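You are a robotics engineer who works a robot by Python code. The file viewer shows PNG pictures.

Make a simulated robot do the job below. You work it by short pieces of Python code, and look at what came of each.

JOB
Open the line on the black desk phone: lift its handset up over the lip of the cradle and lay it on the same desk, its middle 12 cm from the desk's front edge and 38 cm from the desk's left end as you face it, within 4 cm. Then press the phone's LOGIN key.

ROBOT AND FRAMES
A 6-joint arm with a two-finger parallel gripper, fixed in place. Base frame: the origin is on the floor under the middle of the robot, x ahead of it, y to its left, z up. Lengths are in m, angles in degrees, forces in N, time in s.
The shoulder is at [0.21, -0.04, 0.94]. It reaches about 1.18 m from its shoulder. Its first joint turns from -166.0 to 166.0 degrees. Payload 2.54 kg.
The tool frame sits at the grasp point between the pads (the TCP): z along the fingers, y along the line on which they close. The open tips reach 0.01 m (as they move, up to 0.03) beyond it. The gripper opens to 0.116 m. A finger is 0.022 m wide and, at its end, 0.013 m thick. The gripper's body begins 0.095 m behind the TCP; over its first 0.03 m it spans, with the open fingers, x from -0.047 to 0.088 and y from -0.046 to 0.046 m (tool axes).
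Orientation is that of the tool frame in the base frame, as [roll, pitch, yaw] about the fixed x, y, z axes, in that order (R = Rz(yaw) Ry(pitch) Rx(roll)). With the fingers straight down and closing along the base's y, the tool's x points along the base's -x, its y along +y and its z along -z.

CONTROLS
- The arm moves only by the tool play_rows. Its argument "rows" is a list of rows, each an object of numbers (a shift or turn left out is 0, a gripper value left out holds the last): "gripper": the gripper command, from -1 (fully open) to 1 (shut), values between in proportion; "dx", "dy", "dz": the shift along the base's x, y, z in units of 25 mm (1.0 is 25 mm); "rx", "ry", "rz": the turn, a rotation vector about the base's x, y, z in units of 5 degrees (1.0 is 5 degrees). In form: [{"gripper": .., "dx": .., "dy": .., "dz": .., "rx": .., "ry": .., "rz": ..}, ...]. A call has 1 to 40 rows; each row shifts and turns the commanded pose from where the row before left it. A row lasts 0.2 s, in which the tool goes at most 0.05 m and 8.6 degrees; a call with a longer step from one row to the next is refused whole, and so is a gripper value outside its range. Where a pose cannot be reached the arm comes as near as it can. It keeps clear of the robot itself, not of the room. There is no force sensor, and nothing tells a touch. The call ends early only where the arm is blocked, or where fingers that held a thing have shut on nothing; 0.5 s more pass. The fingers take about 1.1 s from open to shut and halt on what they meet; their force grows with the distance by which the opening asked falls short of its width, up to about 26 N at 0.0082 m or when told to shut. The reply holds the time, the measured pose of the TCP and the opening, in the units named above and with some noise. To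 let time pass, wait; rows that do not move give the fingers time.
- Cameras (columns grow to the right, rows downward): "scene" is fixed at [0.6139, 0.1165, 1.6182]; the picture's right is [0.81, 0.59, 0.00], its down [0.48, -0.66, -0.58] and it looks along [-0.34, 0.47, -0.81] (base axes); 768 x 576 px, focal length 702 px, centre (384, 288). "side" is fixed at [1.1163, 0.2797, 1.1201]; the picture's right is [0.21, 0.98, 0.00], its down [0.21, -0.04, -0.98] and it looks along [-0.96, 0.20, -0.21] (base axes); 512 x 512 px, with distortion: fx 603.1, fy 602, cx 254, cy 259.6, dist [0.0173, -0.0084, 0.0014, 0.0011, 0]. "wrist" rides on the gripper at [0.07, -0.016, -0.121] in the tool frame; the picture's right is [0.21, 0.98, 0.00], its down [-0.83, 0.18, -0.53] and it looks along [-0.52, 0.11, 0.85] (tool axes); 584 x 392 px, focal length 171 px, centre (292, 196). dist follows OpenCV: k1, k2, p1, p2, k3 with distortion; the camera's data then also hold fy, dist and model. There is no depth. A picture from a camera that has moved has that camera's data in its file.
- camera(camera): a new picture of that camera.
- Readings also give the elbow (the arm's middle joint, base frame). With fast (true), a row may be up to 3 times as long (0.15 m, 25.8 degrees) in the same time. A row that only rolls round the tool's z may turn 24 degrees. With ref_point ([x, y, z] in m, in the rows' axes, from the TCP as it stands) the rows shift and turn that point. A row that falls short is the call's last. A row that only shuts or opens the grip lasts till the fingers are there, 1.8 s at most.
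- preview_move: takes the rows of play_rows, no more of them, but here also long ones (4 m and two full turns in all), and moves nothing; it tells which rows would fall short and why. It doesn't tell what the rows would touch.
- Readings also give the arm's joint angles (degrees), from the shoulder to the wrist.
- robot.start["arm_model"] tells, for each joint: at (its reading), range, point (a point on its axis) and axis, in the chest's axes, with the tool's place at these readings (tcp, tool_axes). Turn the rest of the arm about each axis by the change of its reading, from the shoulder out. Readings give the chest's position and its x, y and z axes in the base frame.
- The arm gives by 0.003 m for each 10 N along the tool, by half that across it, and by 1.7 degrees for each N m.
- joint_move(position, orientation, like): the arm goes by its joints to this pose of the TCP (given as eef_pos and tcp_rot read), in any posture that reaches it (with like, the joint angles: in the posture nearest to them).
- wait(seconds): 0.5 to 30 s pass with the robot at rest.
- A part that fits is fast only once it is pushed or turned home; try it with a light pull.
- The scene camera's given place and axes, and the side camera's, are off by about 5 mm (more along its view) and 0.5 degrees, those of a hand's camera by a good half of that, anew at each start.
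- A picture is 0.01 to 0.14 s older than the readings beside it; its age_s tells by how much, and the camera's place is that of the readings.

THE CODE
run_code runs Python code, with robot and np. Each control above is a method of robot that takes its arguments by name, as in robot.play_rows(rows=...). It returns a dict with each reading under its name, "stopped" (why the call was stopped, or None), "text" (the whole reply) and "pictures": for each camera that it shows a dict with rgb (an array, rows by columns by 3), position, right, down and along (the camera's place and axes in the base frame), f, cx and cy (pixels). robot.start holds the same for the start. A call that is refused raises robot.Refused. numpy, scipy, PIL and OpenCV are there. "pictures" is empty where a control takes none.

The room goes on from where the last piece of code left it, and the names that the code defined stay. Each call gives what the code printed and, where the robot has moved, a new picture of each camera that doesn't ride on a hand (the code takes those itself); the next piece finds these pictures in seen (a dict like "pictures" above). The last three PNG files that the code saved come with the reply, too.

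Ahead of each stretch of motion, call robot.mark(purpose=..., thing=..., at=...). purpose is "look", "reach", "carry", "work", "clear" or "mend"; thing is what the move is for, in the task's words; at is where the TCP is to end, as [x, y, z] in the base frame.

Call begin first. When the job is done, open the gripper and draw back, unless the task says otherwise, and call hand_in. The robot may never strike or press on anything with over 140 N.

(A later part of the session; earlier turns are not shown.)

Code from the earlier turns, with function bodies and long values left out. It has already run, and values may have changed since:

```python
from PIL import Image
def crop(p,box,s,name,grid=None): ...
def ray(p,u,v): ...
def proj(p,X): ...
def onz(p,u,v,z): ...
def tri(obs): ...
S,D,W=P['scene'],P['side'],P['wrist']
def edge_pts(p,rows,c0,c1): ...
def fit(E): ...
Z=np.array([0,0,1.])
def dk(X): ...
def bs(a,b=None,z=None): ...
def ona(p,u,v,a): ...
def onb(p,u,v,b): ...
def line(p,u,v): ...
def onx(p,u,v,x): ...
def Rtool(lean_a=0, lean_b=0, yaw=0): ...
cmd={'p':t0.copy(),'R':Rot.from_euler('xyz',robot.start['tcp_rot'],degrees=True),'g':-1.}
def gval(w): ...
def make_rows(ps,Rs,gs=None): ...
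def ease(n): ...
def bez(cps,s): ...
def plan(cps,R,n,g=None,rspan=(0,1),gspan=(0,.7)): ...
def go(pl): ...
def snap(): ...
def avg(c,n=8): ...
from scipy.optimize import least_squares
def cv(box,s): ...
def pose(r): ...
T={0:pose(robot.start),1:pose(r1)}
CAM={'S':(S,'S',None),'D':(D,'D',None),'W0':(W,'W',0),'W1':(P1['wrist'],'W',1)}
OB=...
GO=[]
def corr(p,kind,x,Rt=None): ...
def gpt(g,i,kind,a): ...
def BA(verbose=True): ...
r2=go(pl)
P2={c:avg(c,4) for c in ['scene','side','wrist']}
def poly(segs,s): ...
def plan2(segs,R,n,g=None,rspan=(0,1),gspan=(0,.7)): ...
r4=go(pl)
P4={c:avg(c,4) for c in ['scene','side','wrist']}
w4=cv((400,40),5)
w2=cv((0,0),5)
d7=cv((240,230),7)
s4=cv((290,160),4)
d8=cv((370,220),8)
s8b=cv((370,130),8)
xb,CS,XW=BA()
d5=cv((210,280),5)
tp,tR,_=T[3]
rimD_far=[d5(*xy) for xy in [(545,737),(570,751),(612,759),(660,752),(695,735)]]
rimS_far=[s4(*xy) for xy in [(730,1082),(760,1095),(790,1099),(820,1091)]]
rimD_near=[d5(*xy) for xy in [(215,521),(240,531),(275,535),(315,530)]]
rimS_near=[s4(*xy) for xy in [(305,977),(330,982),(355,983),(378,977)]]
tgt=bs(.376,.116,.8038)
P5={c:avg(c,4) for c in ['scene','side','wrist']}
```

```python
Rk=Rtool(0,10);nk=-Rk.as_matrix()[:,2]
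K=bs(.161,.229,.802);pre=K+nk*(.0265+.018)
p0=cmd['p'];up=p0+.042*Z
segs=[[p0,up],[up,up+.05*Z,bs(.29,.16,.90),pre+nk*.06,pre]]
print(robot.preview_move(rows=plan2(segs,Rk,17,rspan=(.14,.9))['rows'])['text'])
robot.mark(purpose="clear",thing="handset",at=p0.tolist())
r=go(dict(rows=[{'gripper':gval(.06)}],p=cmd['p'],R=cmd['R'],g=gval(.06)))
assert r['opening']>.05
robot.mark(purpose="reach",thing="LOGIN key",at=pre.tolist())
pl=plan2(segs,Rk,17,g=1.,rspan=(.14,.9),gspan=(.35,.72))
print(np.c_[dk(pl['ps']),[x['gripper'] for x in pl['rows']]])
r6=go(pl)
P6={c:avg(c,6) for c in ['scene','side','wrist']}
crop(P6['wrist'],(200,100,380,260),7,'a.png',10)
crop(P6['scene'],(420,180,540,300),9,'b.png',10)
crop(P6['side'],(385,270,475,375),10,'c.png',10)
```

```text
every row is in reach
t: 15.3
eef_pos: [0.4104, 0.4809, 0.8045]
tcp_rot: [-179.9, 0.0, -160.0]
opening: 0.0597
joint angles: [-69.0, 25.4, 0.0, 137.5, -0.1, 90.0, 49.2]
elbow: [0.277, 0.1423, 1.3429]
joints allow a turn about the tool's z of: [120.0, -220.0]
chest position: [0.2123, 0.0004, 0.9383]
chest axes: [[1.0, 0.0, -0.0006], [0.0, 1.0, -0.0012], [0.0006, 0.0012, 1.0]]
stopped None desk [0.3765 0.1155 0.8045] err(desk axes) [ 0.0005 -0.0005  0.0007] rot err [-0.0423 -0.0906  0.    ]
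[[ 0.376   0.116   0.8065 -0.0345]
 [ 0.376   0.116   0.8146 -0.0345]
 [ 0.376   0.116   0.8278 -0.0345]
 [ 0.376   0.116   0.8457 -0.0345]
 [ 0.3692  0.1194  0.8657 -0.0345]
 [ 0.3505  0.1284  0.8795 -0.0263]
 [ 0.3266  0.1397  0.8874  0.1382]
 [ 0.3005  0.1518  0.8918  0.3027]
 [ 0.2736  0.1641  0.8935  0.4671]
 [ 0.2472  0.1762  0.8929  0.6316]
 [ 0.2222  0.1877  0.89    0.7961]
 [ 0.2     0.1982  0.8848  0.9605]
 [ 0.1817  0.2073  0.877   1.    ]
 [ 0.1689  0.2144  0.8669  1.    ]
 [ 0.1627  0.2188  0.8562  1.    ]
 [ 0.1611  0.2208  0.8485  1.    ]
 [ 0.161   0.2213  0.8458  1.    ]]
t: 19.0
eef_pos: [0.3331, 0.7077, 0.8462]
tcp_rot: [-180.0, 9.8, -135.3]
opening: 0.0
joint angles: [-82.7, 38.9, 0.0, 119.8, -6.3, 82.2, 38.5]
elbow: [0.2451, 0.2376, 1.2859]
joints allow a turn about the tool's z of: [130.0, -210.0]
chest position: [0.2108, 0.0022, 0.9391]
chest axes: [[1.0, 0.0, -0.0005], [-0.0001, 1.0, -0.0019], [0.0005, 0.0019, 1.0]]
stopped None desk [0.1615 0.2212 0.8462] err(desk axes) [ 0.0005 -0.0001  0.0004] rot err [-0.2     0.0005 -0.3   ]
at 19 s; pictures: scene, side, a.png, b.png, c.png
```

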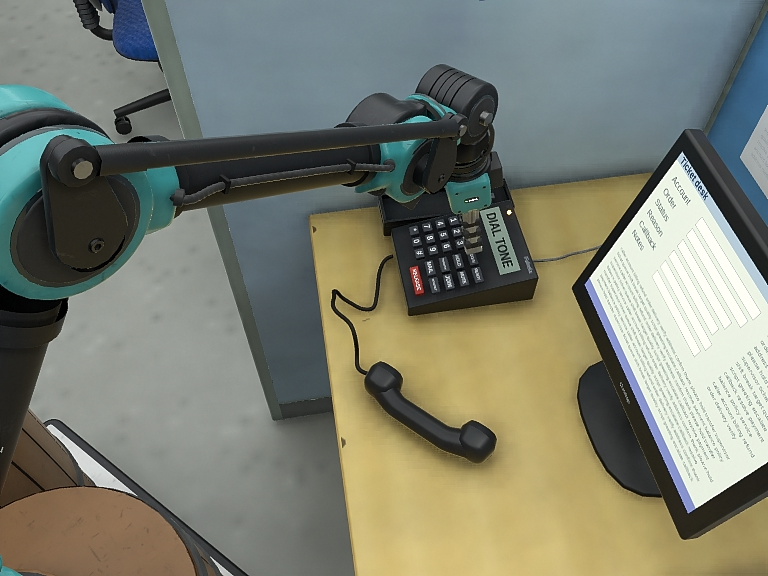

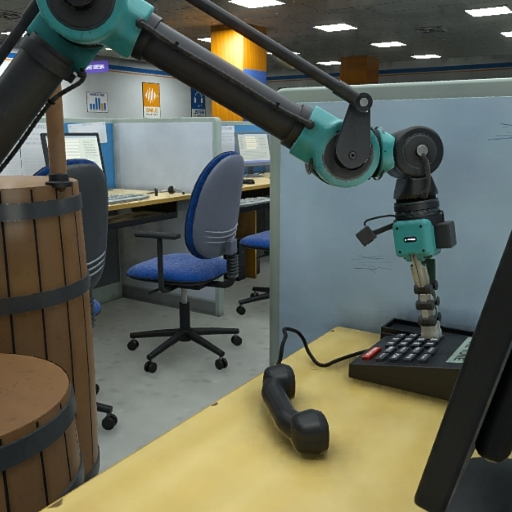

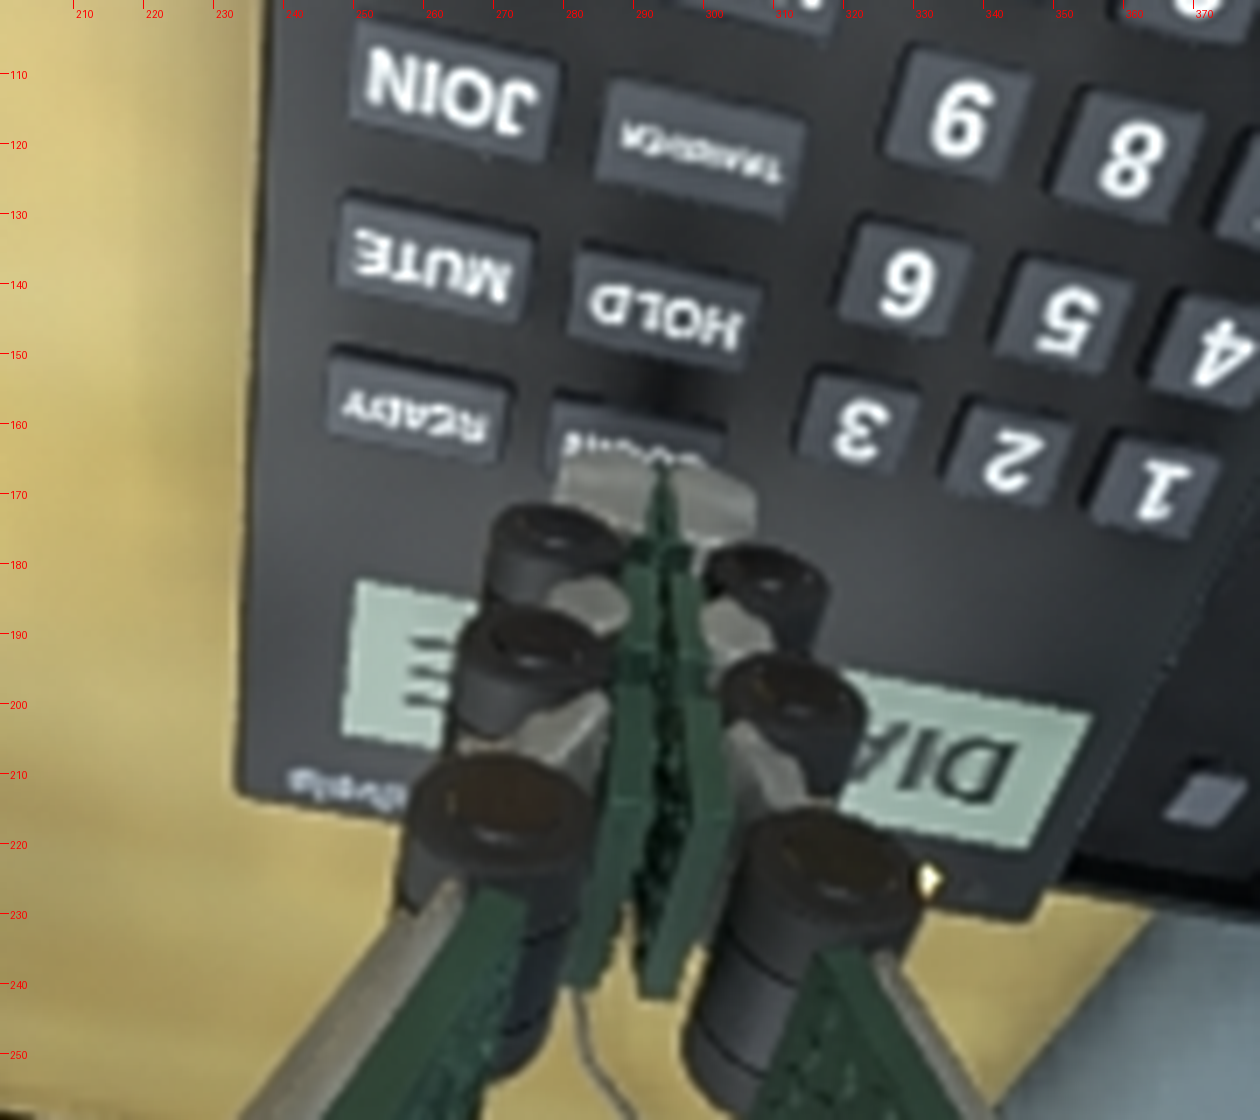

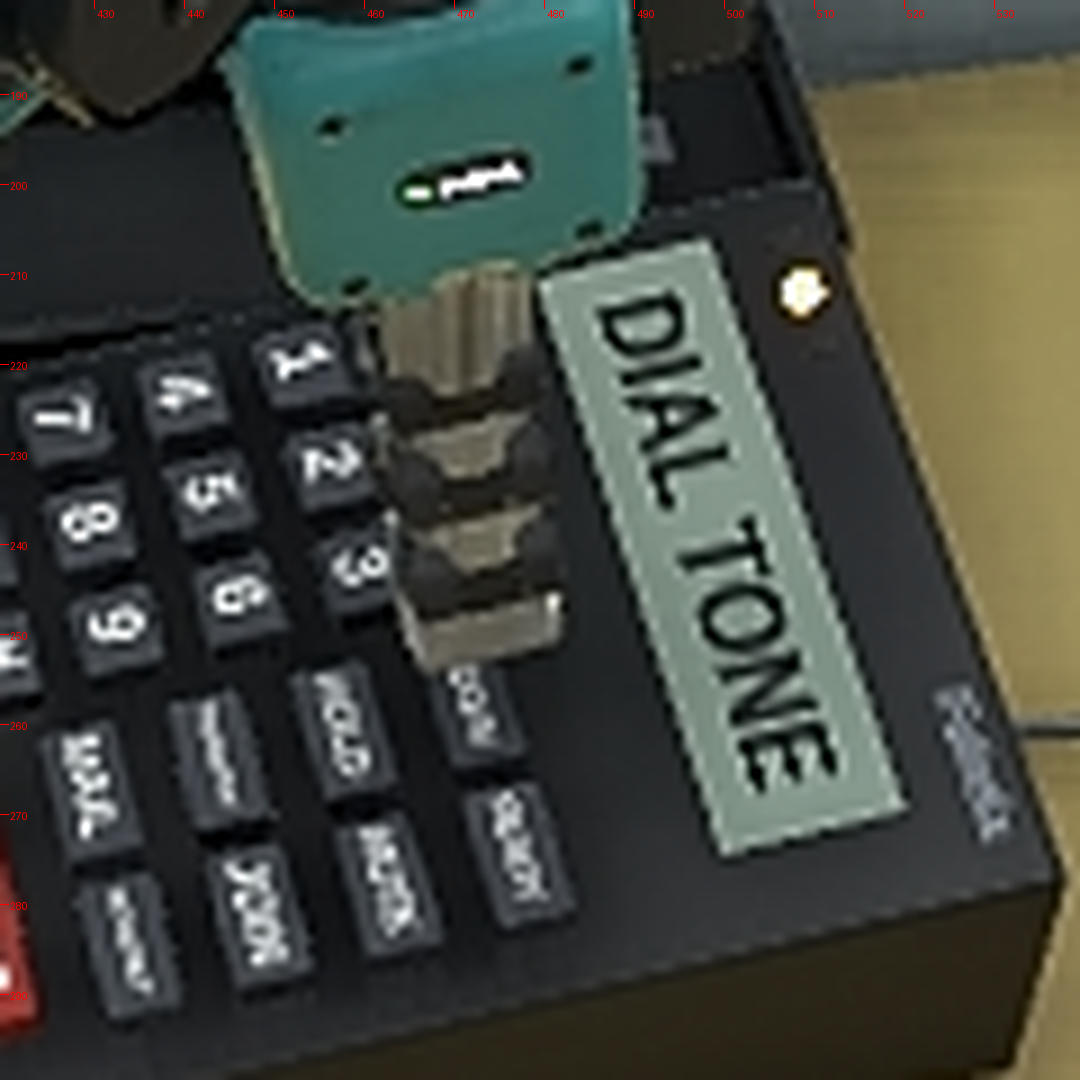

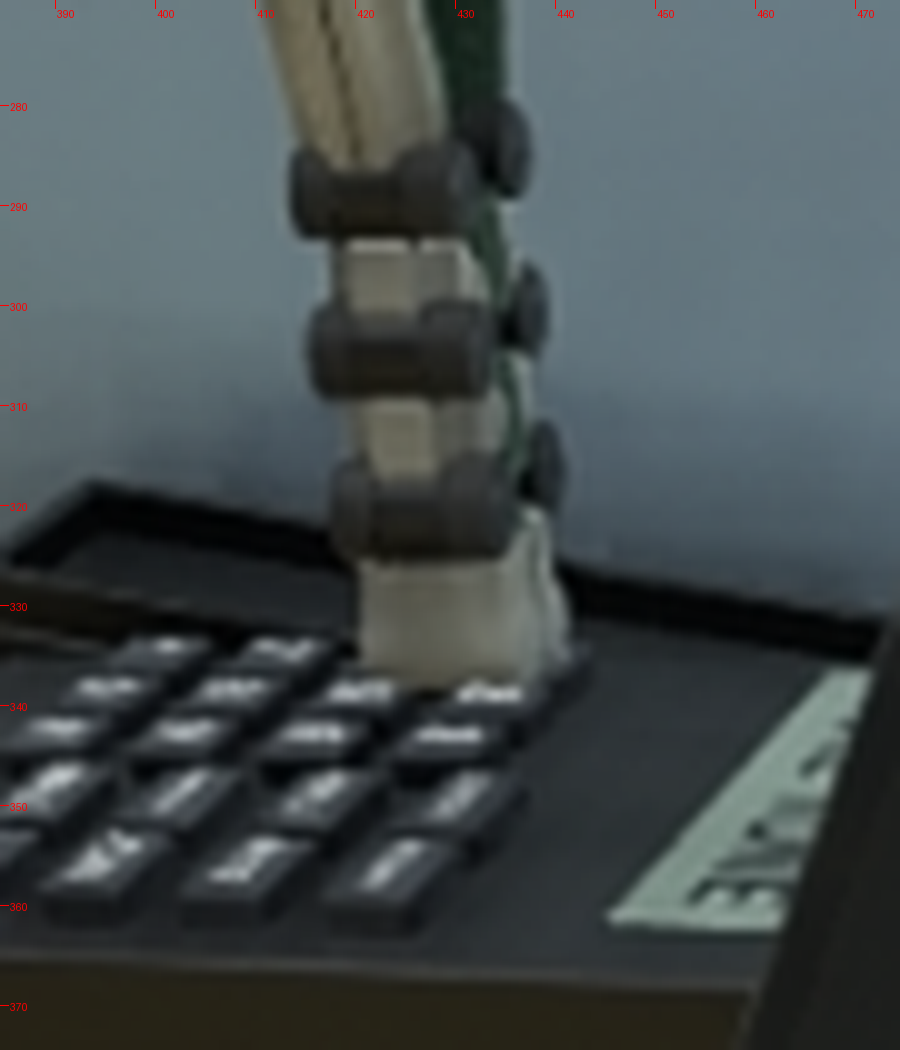

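```python
def gam(n,g=.6):
    a=np.array(Image.open(n)).astype(float);Image.fromarray((255*(a/255)**g).astype('uint8')).save(n)
crop(P6['scene'],(320,330,520,480),7,'a.png',10);gam('a.png')
crop(P6['side'],(230,315,370,470),7,'b.png',10);gam('b.png')
crop(P6['wrist'],(0,0,584,392),2,'c.png',50)
P7={c:avg(c,4) for c in ['scene','side']}
print(np.abs(P7['scene']['rgb'][350:470,350:510].astype(float)-P6['scene']['rgb'][350:470,350:510]).max())
```

```text
2.0
at 19 s; pictures: a.png, b.png, c.png
```

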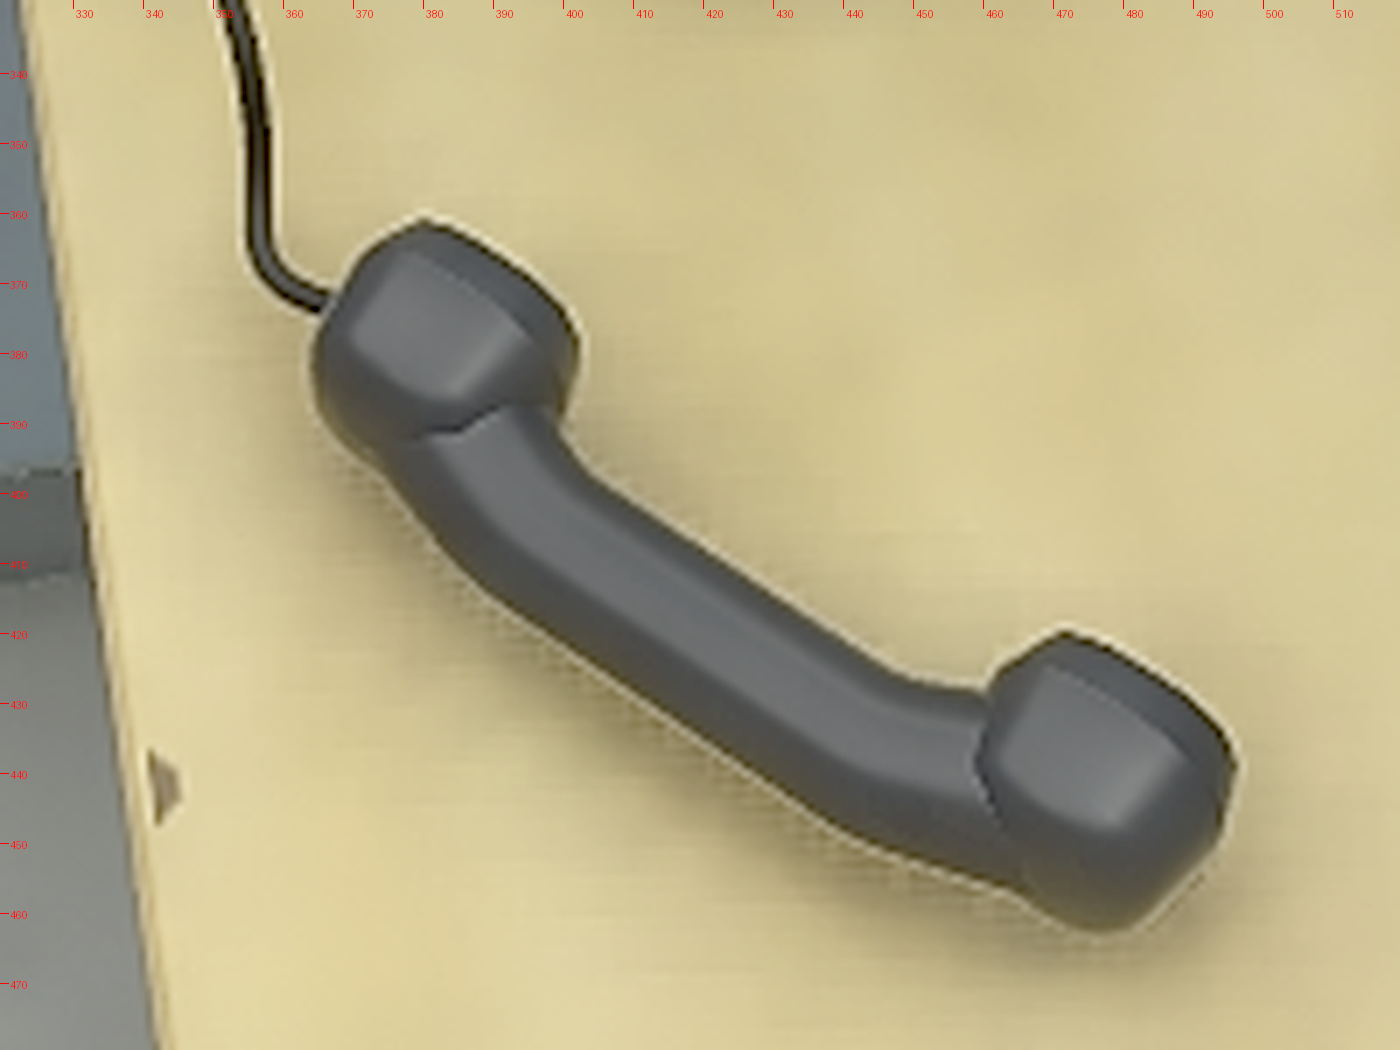

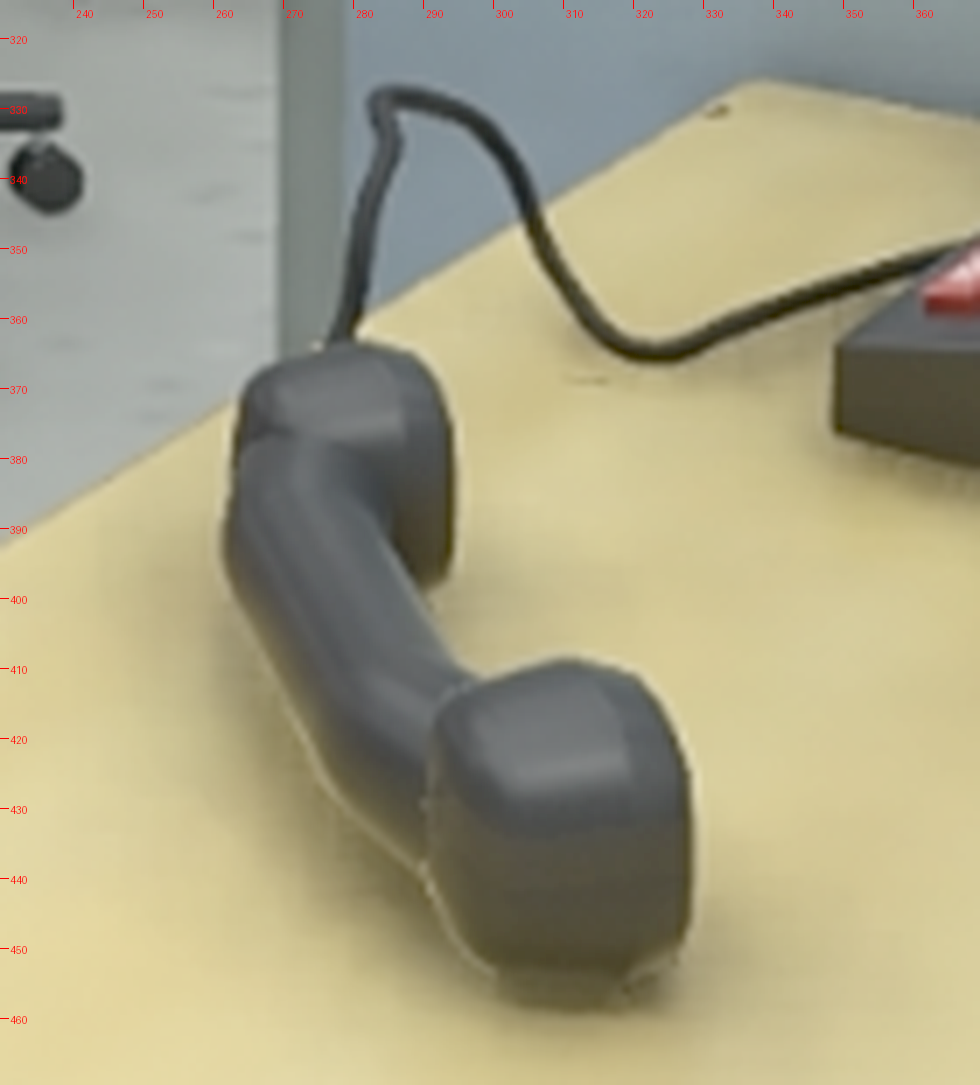

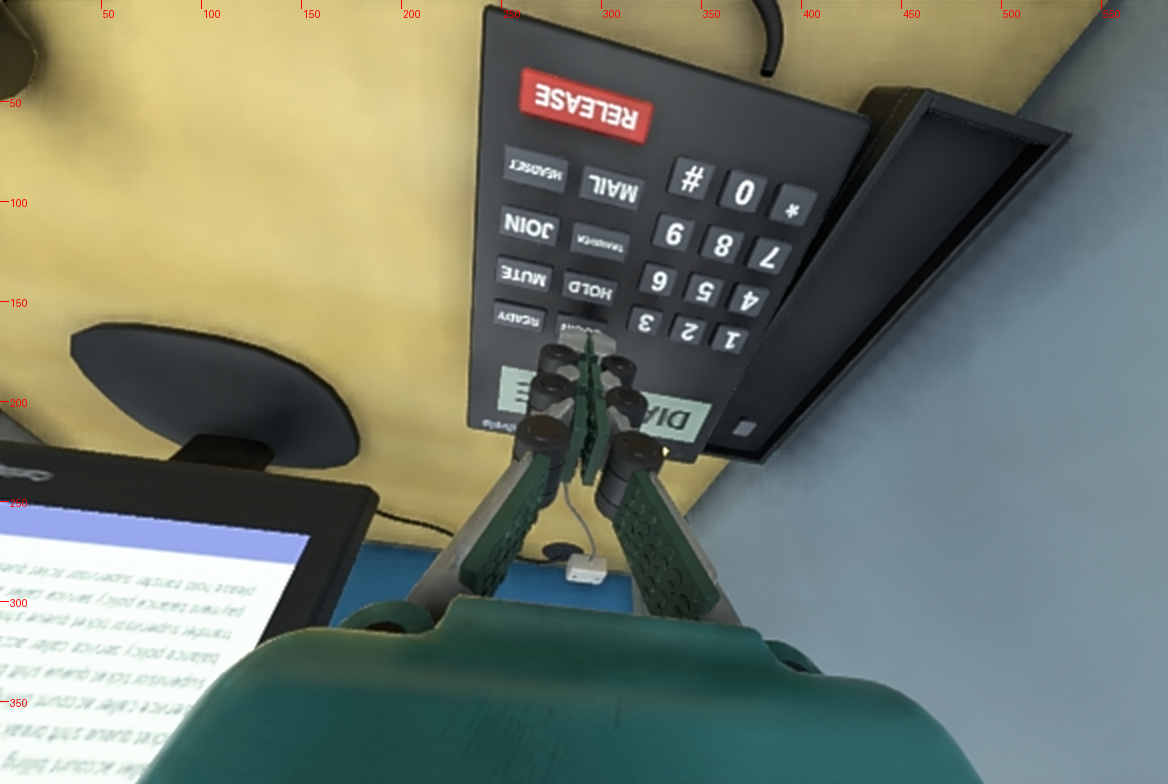

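```python
s7=cv((320,330),7);d7b=cv((230,315),7)
res={}
for n,(a,b) in {'cup1':((445,335),(343,470)),'cup2':((1106,782),(560,830)),'cup1top':((440,325),(330,400)),'cup2top':((1090,745),(545,735))}.items():
    X,r=tri([(CS['S'],*s7(*a)),(CS['D'],*d7b(*b))]);res[n]=dk(X);print(n,dk(X),r)
hm=dk(onz(CS['S'],*s7(700,650),.773));cm=(res['cup1']+res['cup2'])/2
# desk edges with the corrected camera
zd=.751
Ef=np.array([dk(onz(CS['S'],u,v,zd)) for u,v in edge_pts(S,list(range(240,390,20))+list(range(490,576,20)),296,380)])
print('front edge',Ef[[0,5,8,12],:2])
print('front edge (side cam)',np.array([dk(onz(CS['D'],u,v,zd))[:2] for u,v in edge_pts(D,range(350,470,40),110,330)]))
im=S['rgb'].astype(float); y=im[...,0]-im[...,2]
for c in [320,350,540,620]:
    s=y[160:230,c]; i=np.argmax(s>30); print('left',dk(onz(CS['S'],c,160+i-1+(30-s[i-1])/(s[i]-s[i-1]),zd)))
m=(P6['scene']['rgb'][355:470,363:505].astype(float)[...,0]<85);vv,uu=np.nonzero(m)
cen=dk(onz(CS['S'],uu.mean()+363,vv.mean()+355,.775))
tg=np.array([.38-.0055,.12-.003])
for n,p in [('handle mid',hm),('between cups',cm),('mid',(hm+cm)/2),('silhouette',cen)]: print(n,p,p[:2]-tg,np.linalg.norm(p[:2]-tg))
```

```text
cup1 [0.3276 0.0649 0.7737] [0.003, 0.003]
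cup2 [0.4364 0.1698 0.7733] [0.0018, 0.0018]
cup1top [0.3332 0.0639 0.7899] [0.0019, 0.0019]
cup2top [0.4351 0.1657 0.7887] [0.0015, 0.0015]
front edge [[ 0.0496 -0.0054]
 [ 0.2391 -0.0054]
 [ 0.4625 -0.0052]
 [ 0.5596 -0.0049]]
front edge (side cam) [[ 0.1529 -0.0015]
 [ 0.3476 -0.0024]
 [ 0.4895 -0.0024]]
left [-0.005   0.0148  0.751 ]
left [-0.005   0.0644  0.751 ]
left [-0.0054  0.3881  0.751 ]
left [-0.0055  0.5292  0.751 ]
handle mid [0.3975 0.1033 0.773 ] [ 0.023  -0.0137] 0.02675718383821639
between cups [0.382  0.1173 0.7735] [0.0075 0.0003] 0.007517067916131236
mid [0.3898 0.1103 0.7733] [ 0.0153 -0.0067] 0.01664719670918726
silhouette [0.3931 0.114  0.775 ] [ 0.0186 -0.003 ] 0.018792813451148138
at 19 s; pictures: none, as the robot has not moved
```

```python
T[4]=pose(r6);CAM['W6']=(P6['wrist'],'W',4)
w6=cv((200,100),7);s9=cv((420,180),9);d10=cv((385,270),10)
for n,xy in {'ready':(415,417),'hold':(667,316),'mute':(433,267),'join':(452,91),'three':(860,429),'one':(1160,489),'eight':(1133,160),'lcd1':(357,580),'lcd2':(341,733),'lcd3':(1024,850),'br_top':(235,796)}.items(): OB[n]['W6']=w6(*xy)
for a,xy in zip([(1,0),(-1,0),(1,1),(-1,1)],[(332,126),(580,65),(354,287),(590,230)]): GO.append(('S',4,'s',a,s9(*xy)))
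xb,CS,XW=BA(False)
tp,tR,_=T[4]
def tl(X): return (X-tp)@tR
for n in ['login','ready','hold','three']: print(n,dk(XW[n]),'tool',tl(XW[n]))
def ontool(p,u,v,k,val):
    o,d=ray(p,u,v);o=tl(o);d=d@tR;return o+d*(val-o[k])/d[k]
for yv in [-.013,-.010,-.007]:
    print('side tip',ontool(CS['D'],*d10(365,678),1,yv),ontool(CS['D'],*d10(440,687),1,yv),ontool(CS['D'],*d10(525,685),1,yv))
    print('scene tip',ontool(CS['S'],*s9(422,670),1,yv),ontool(CS['S'],*s9(560,645),1,yv))
print('wrist tip',ontool(CS['W6'],*w6(663,458),0,.011),ontool(CS['W6'],*w6(562,462),0,.011),ontool(CS['W6'],*w6(756,490),0,.011))
```

```text
rms 0.6493369306558351 max 4.768521373810245
[[-0.0002  0.0045  0.0036  0.008  -0.0053  0.0054]
 [-0.0045  0.0005  0.0041  0.003   0.0015  0.0031]
 [ 0.0007  0.0009  0.0028  0.0021  0.0008  0.0003]]
[ 0.0109  0.0136  0.0244  0.0171 -0.0423 -0.1437 -0.1098 -0.0171  0.0003
  0.0006 -0.0001  0.0035 -0.      0.0001 -0.0002  0.0012  0.    ]
login [0.1634 0.2254 0.8024] tool [ 0.0033 -0.0019  0.0439]
ready [0.1951 0.2257 0.8018] tool [ 0.003  -0.0336  0.0446]
hold [0.1633 0.2046 0.7985] tool [ 0.0245 -0.0019  0.0442]
three [0.1324 0.2144 0.8003] tool [0.0147 0.0291 0.0441]
side tip [ 0.0116 -0.013   0.0226] [ 0.0006 -0.013   0.0238] [-0.0118 -0.013   0.0233]
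scene tip [ 0.0119 -0.013   0.0195] [-0.0104 -0.013   0.0213]
side tip [ 0.0127 -0.01    0.0235] [ 0.0017 -0.01    0.0247] [-0.0108 -0.01    0.0241]
scene tip [ 0.0116 -0.01    0.0235] [-0.0108 -0.01    0.0254]
side tip [ 0.0138 -0.007   0.0244] [ 0.0027 -0.007   0.0256] [-0.0098 -0.007   0.025 ]
scene tip [ 0.0112 -0.007   0.0275] [-0.0113 -0.007   0.0294]
wrist tip [0.011  0.0006 0.0273] [ 0.011  -0.0123  0.0192] [0.011  0.0129 0.023 ]
at 19 s; pictures: none, as the robot has not moved
```

```python
tgt=cmd['p']-nk*.0225
robot.mark(purpose="work",thing="LOGIN key",at=tgt.tolist())
r7=go(plan([tgt],cmd['R'],5))
P7={c:avg(c,1) for c in ['scene','side','wrist']}
crop(P7['wrist'],(200,100,380,260),7,'a.png',10)
crop(P7['scene'],(420,180,540,300),9,'b.png',10)
crop(P7['side'],(385,270,475,375),10,'c.png',10)
```

```text
t: 20.3
eef_pos: [0.3348, 0.7104, 0.8249]
tcp_rot: [-180.0, 9.8, -135.3]
opening: 0.0
joint angles: [-82.5, 40.8, 0.0, 121.9, -6.2, 82.1, 38.3]
elbow: [0.2453, 0.2482, 1.2779]
joints allow a turn about the tool's z of: [130.0, -210.0]
chest position: [0.2107, 0.0019, 0.9391]
chest axes: [[1.0, 0.0, -0.0005], [0.0, 1.0, -0.0016], [0.0005, 0.0016, 1.0]]
stopped None desk [0.1608 0.2243 0.8249] err(desk axes) [-0.0002 -0.0009  0.0012] rot err [-0.2     0.0005 -0.3   ]
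at 20 s; pictures: scene, side, a.png, b.png, c.png
```

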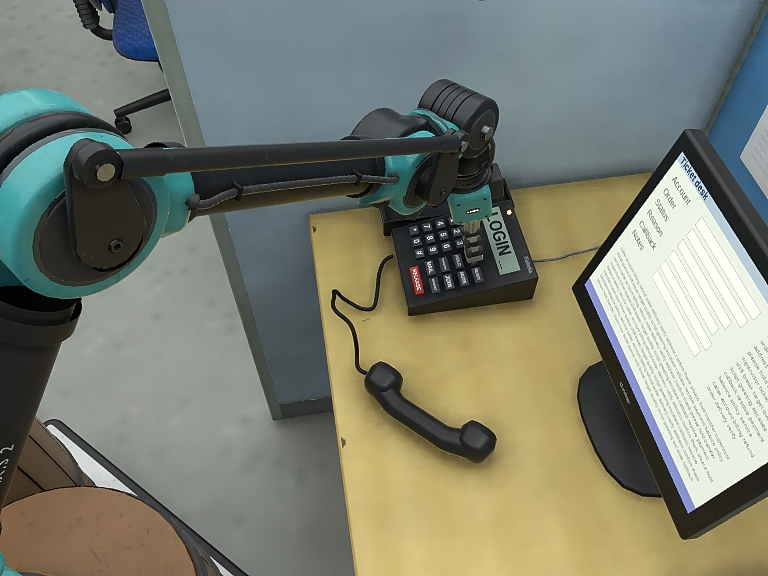

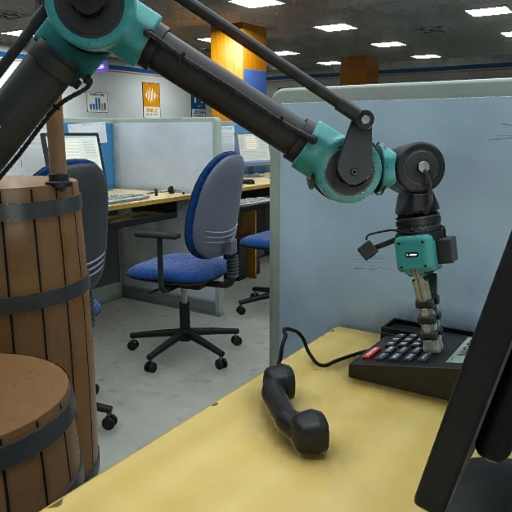

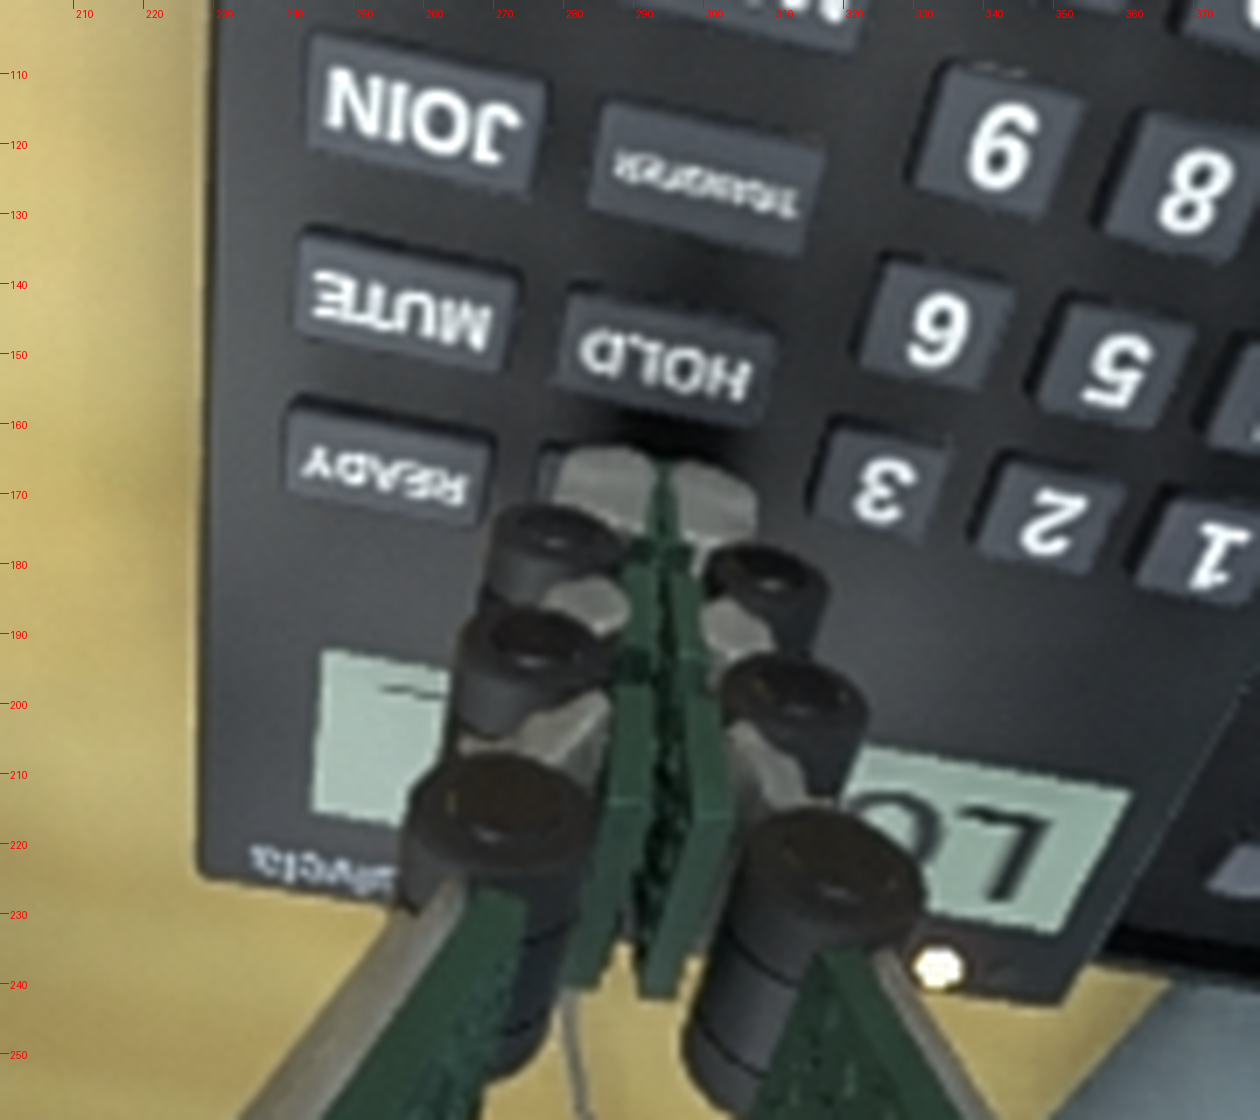

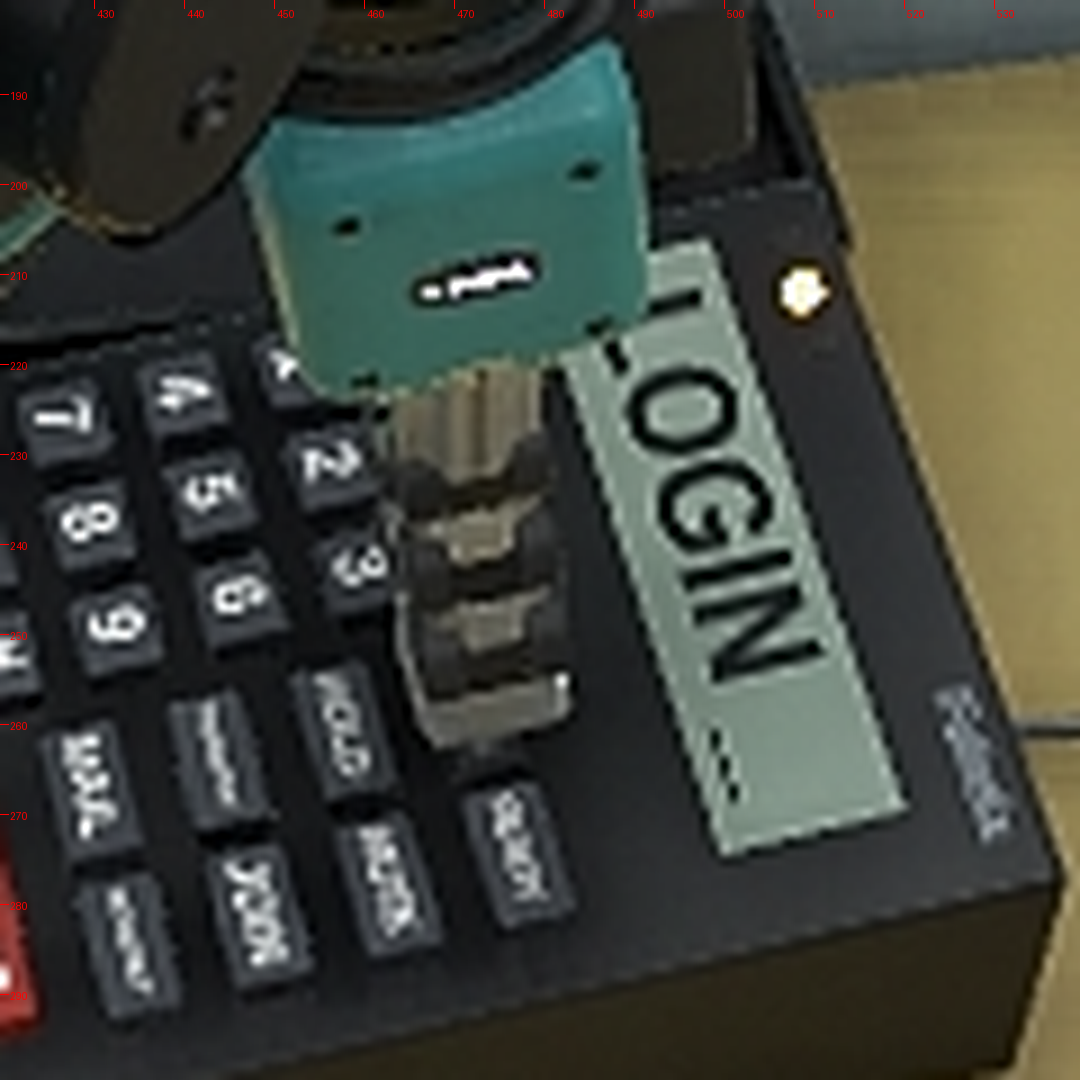

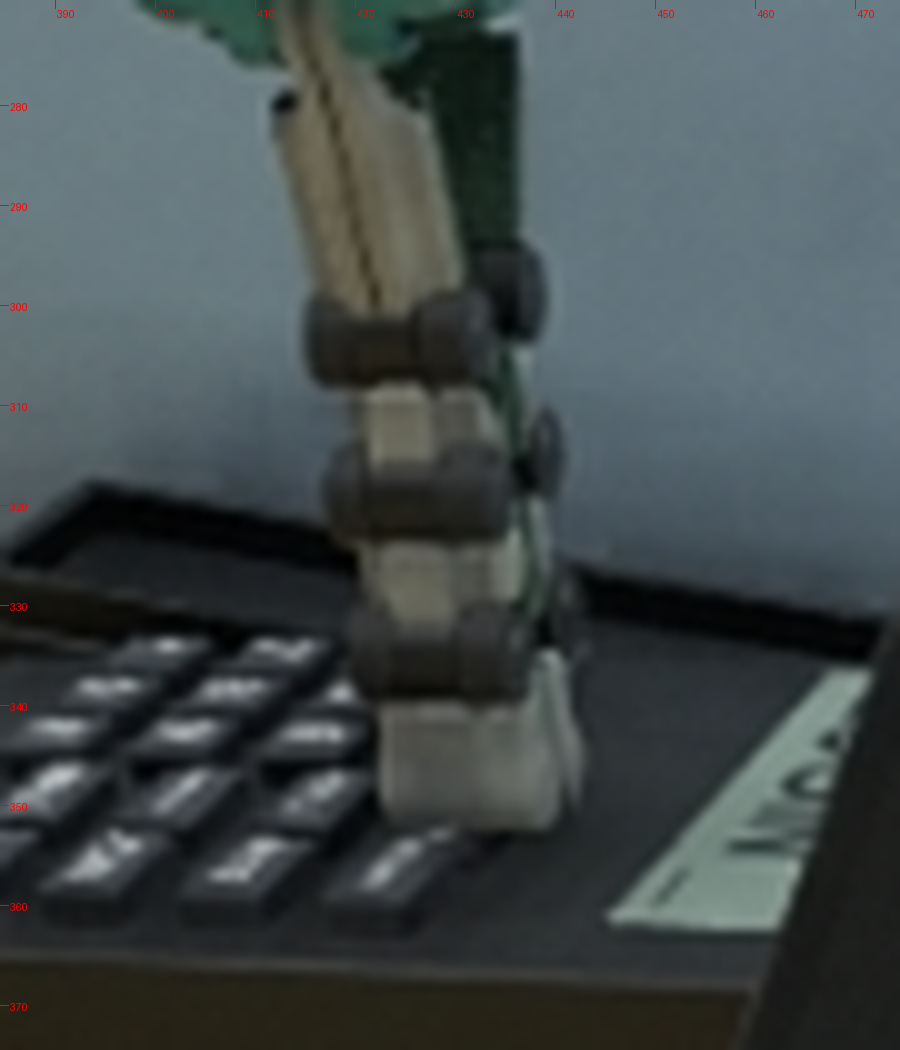

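```python
end=bs(.21,.16,.98)
robot.mark(purpose="clear",thing="LOGIN key",at=end.tolist())
r8=go(plan([cmd['p']+nk*.06,cmd['p']+nk*.11,end],cmd['R'],11,g=-1.,gspan=(.3,.85)))
P8={c:avg(c,4) for c in ['scene','side','wrist']}
crop(P8['wrist'],(0,0,584,392),2,'a.png')
crop(P8['scene'],(300,160,600,480),4,'b.png')
m=(P8['scene']['rgb'][355:470,363:505].astype(float)[...,0]<85);vv,uu=np.nonzero(m)
print(dk(onz(CS['S'],uu.mean()+363,vv.mean()+355,.775))[:2]+[.0055,.003])
```

```text
t: 22.7
eef_pos: [0.324, 0.6298, 0.9801]
tcp_rot: [179.7, 10.1, -135.3]
opening: 0.1156
joint angles: [-82.5, 22.4, 0.0, 109.1, -6.1, 81.8, 38.3]
elbow: [0.231, 0.1277, 1.3543]
joints allow a turn about the tool's z of: [130.0, -210.0]
chest position: [0.2108, 0.0017, 0.9391]
chest axes: [[1.0, 0.0, -0.0005], [0.0, 1.0, -0.0014], [0.0005, 0.0014, 1.0]]
stopped None desk [0.2102 0.1597 0.9801] err(desk axes) [ 0.0002 -0.0003  0.0001] rot err [ 0.1008  0.2951 -0.2476]
[0.3986 0.1172]
at 23 s; pictures: scene, side, a.png, b.png
```

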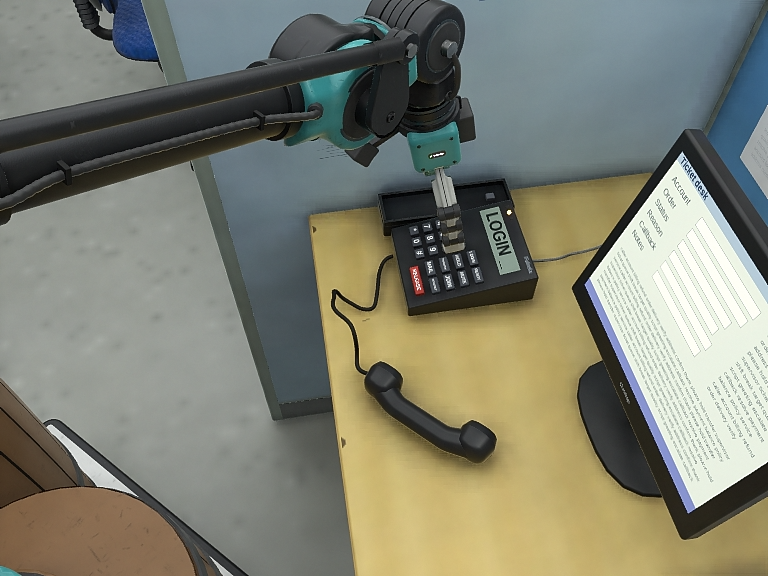

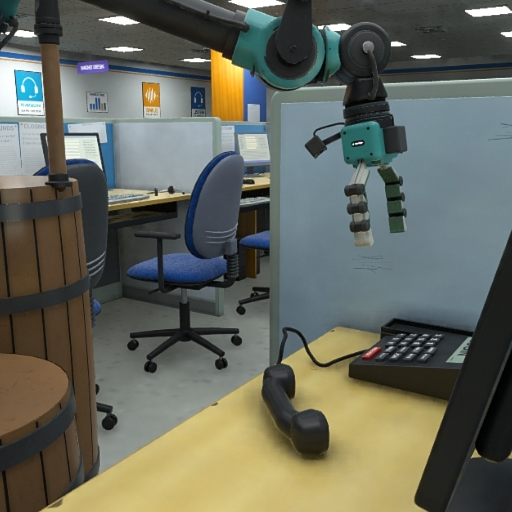

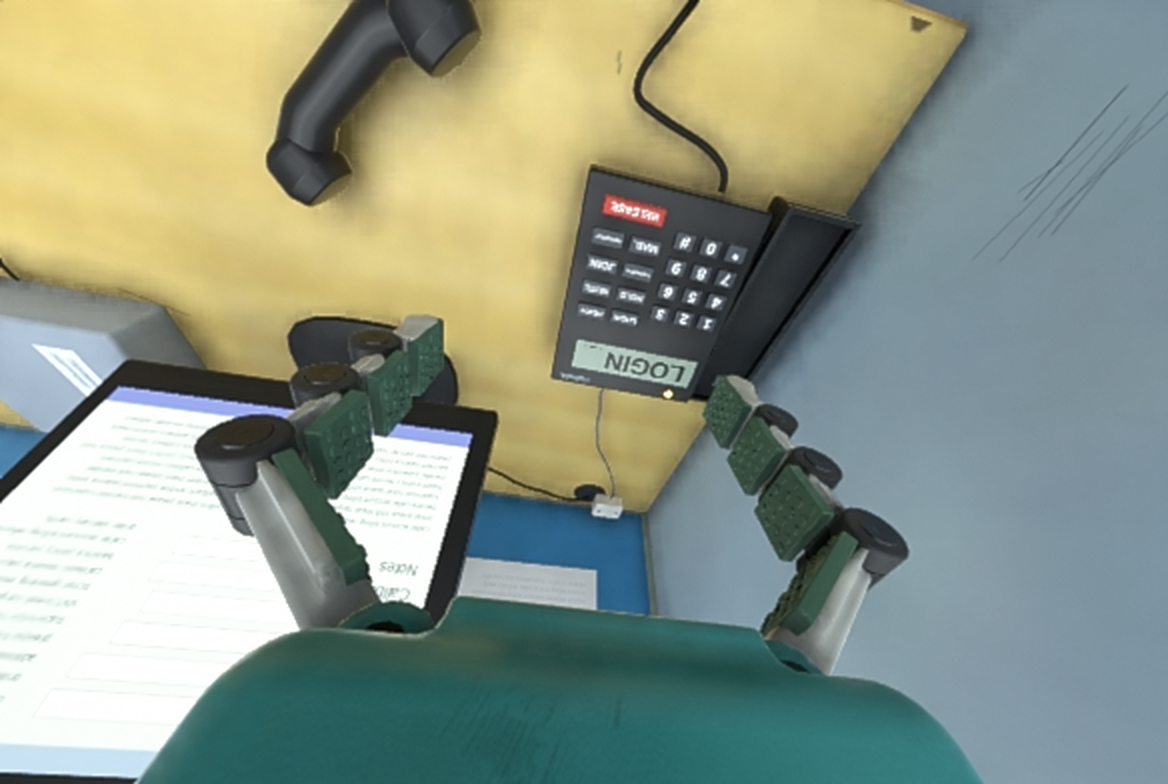

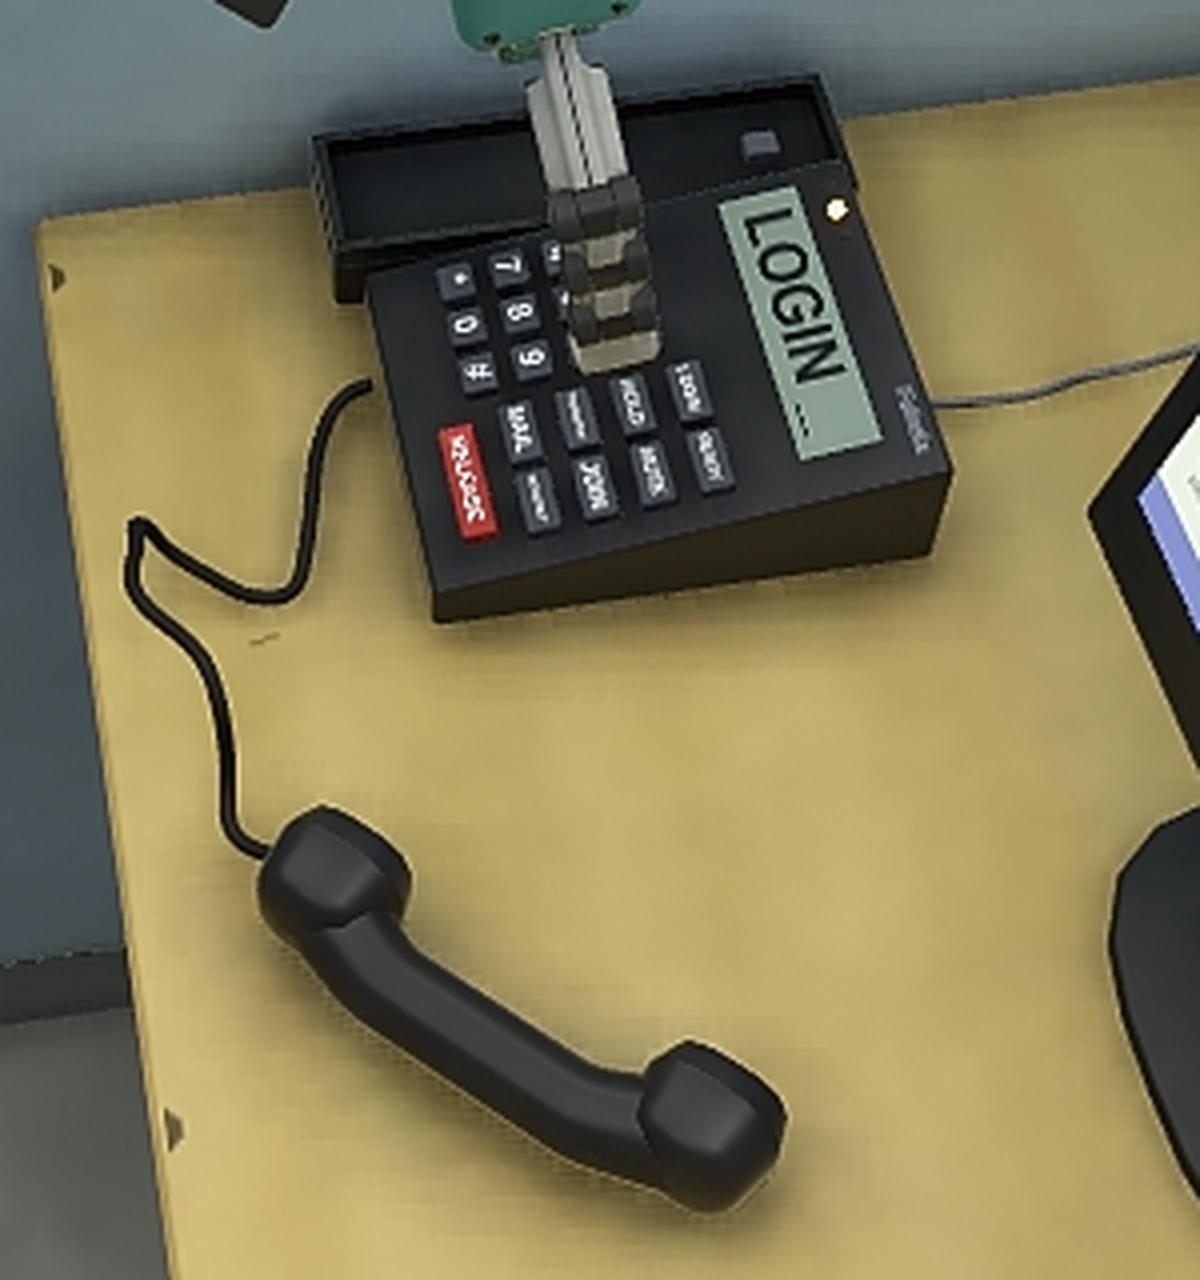

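Request:
hand_in()

```text
Handed in.
```

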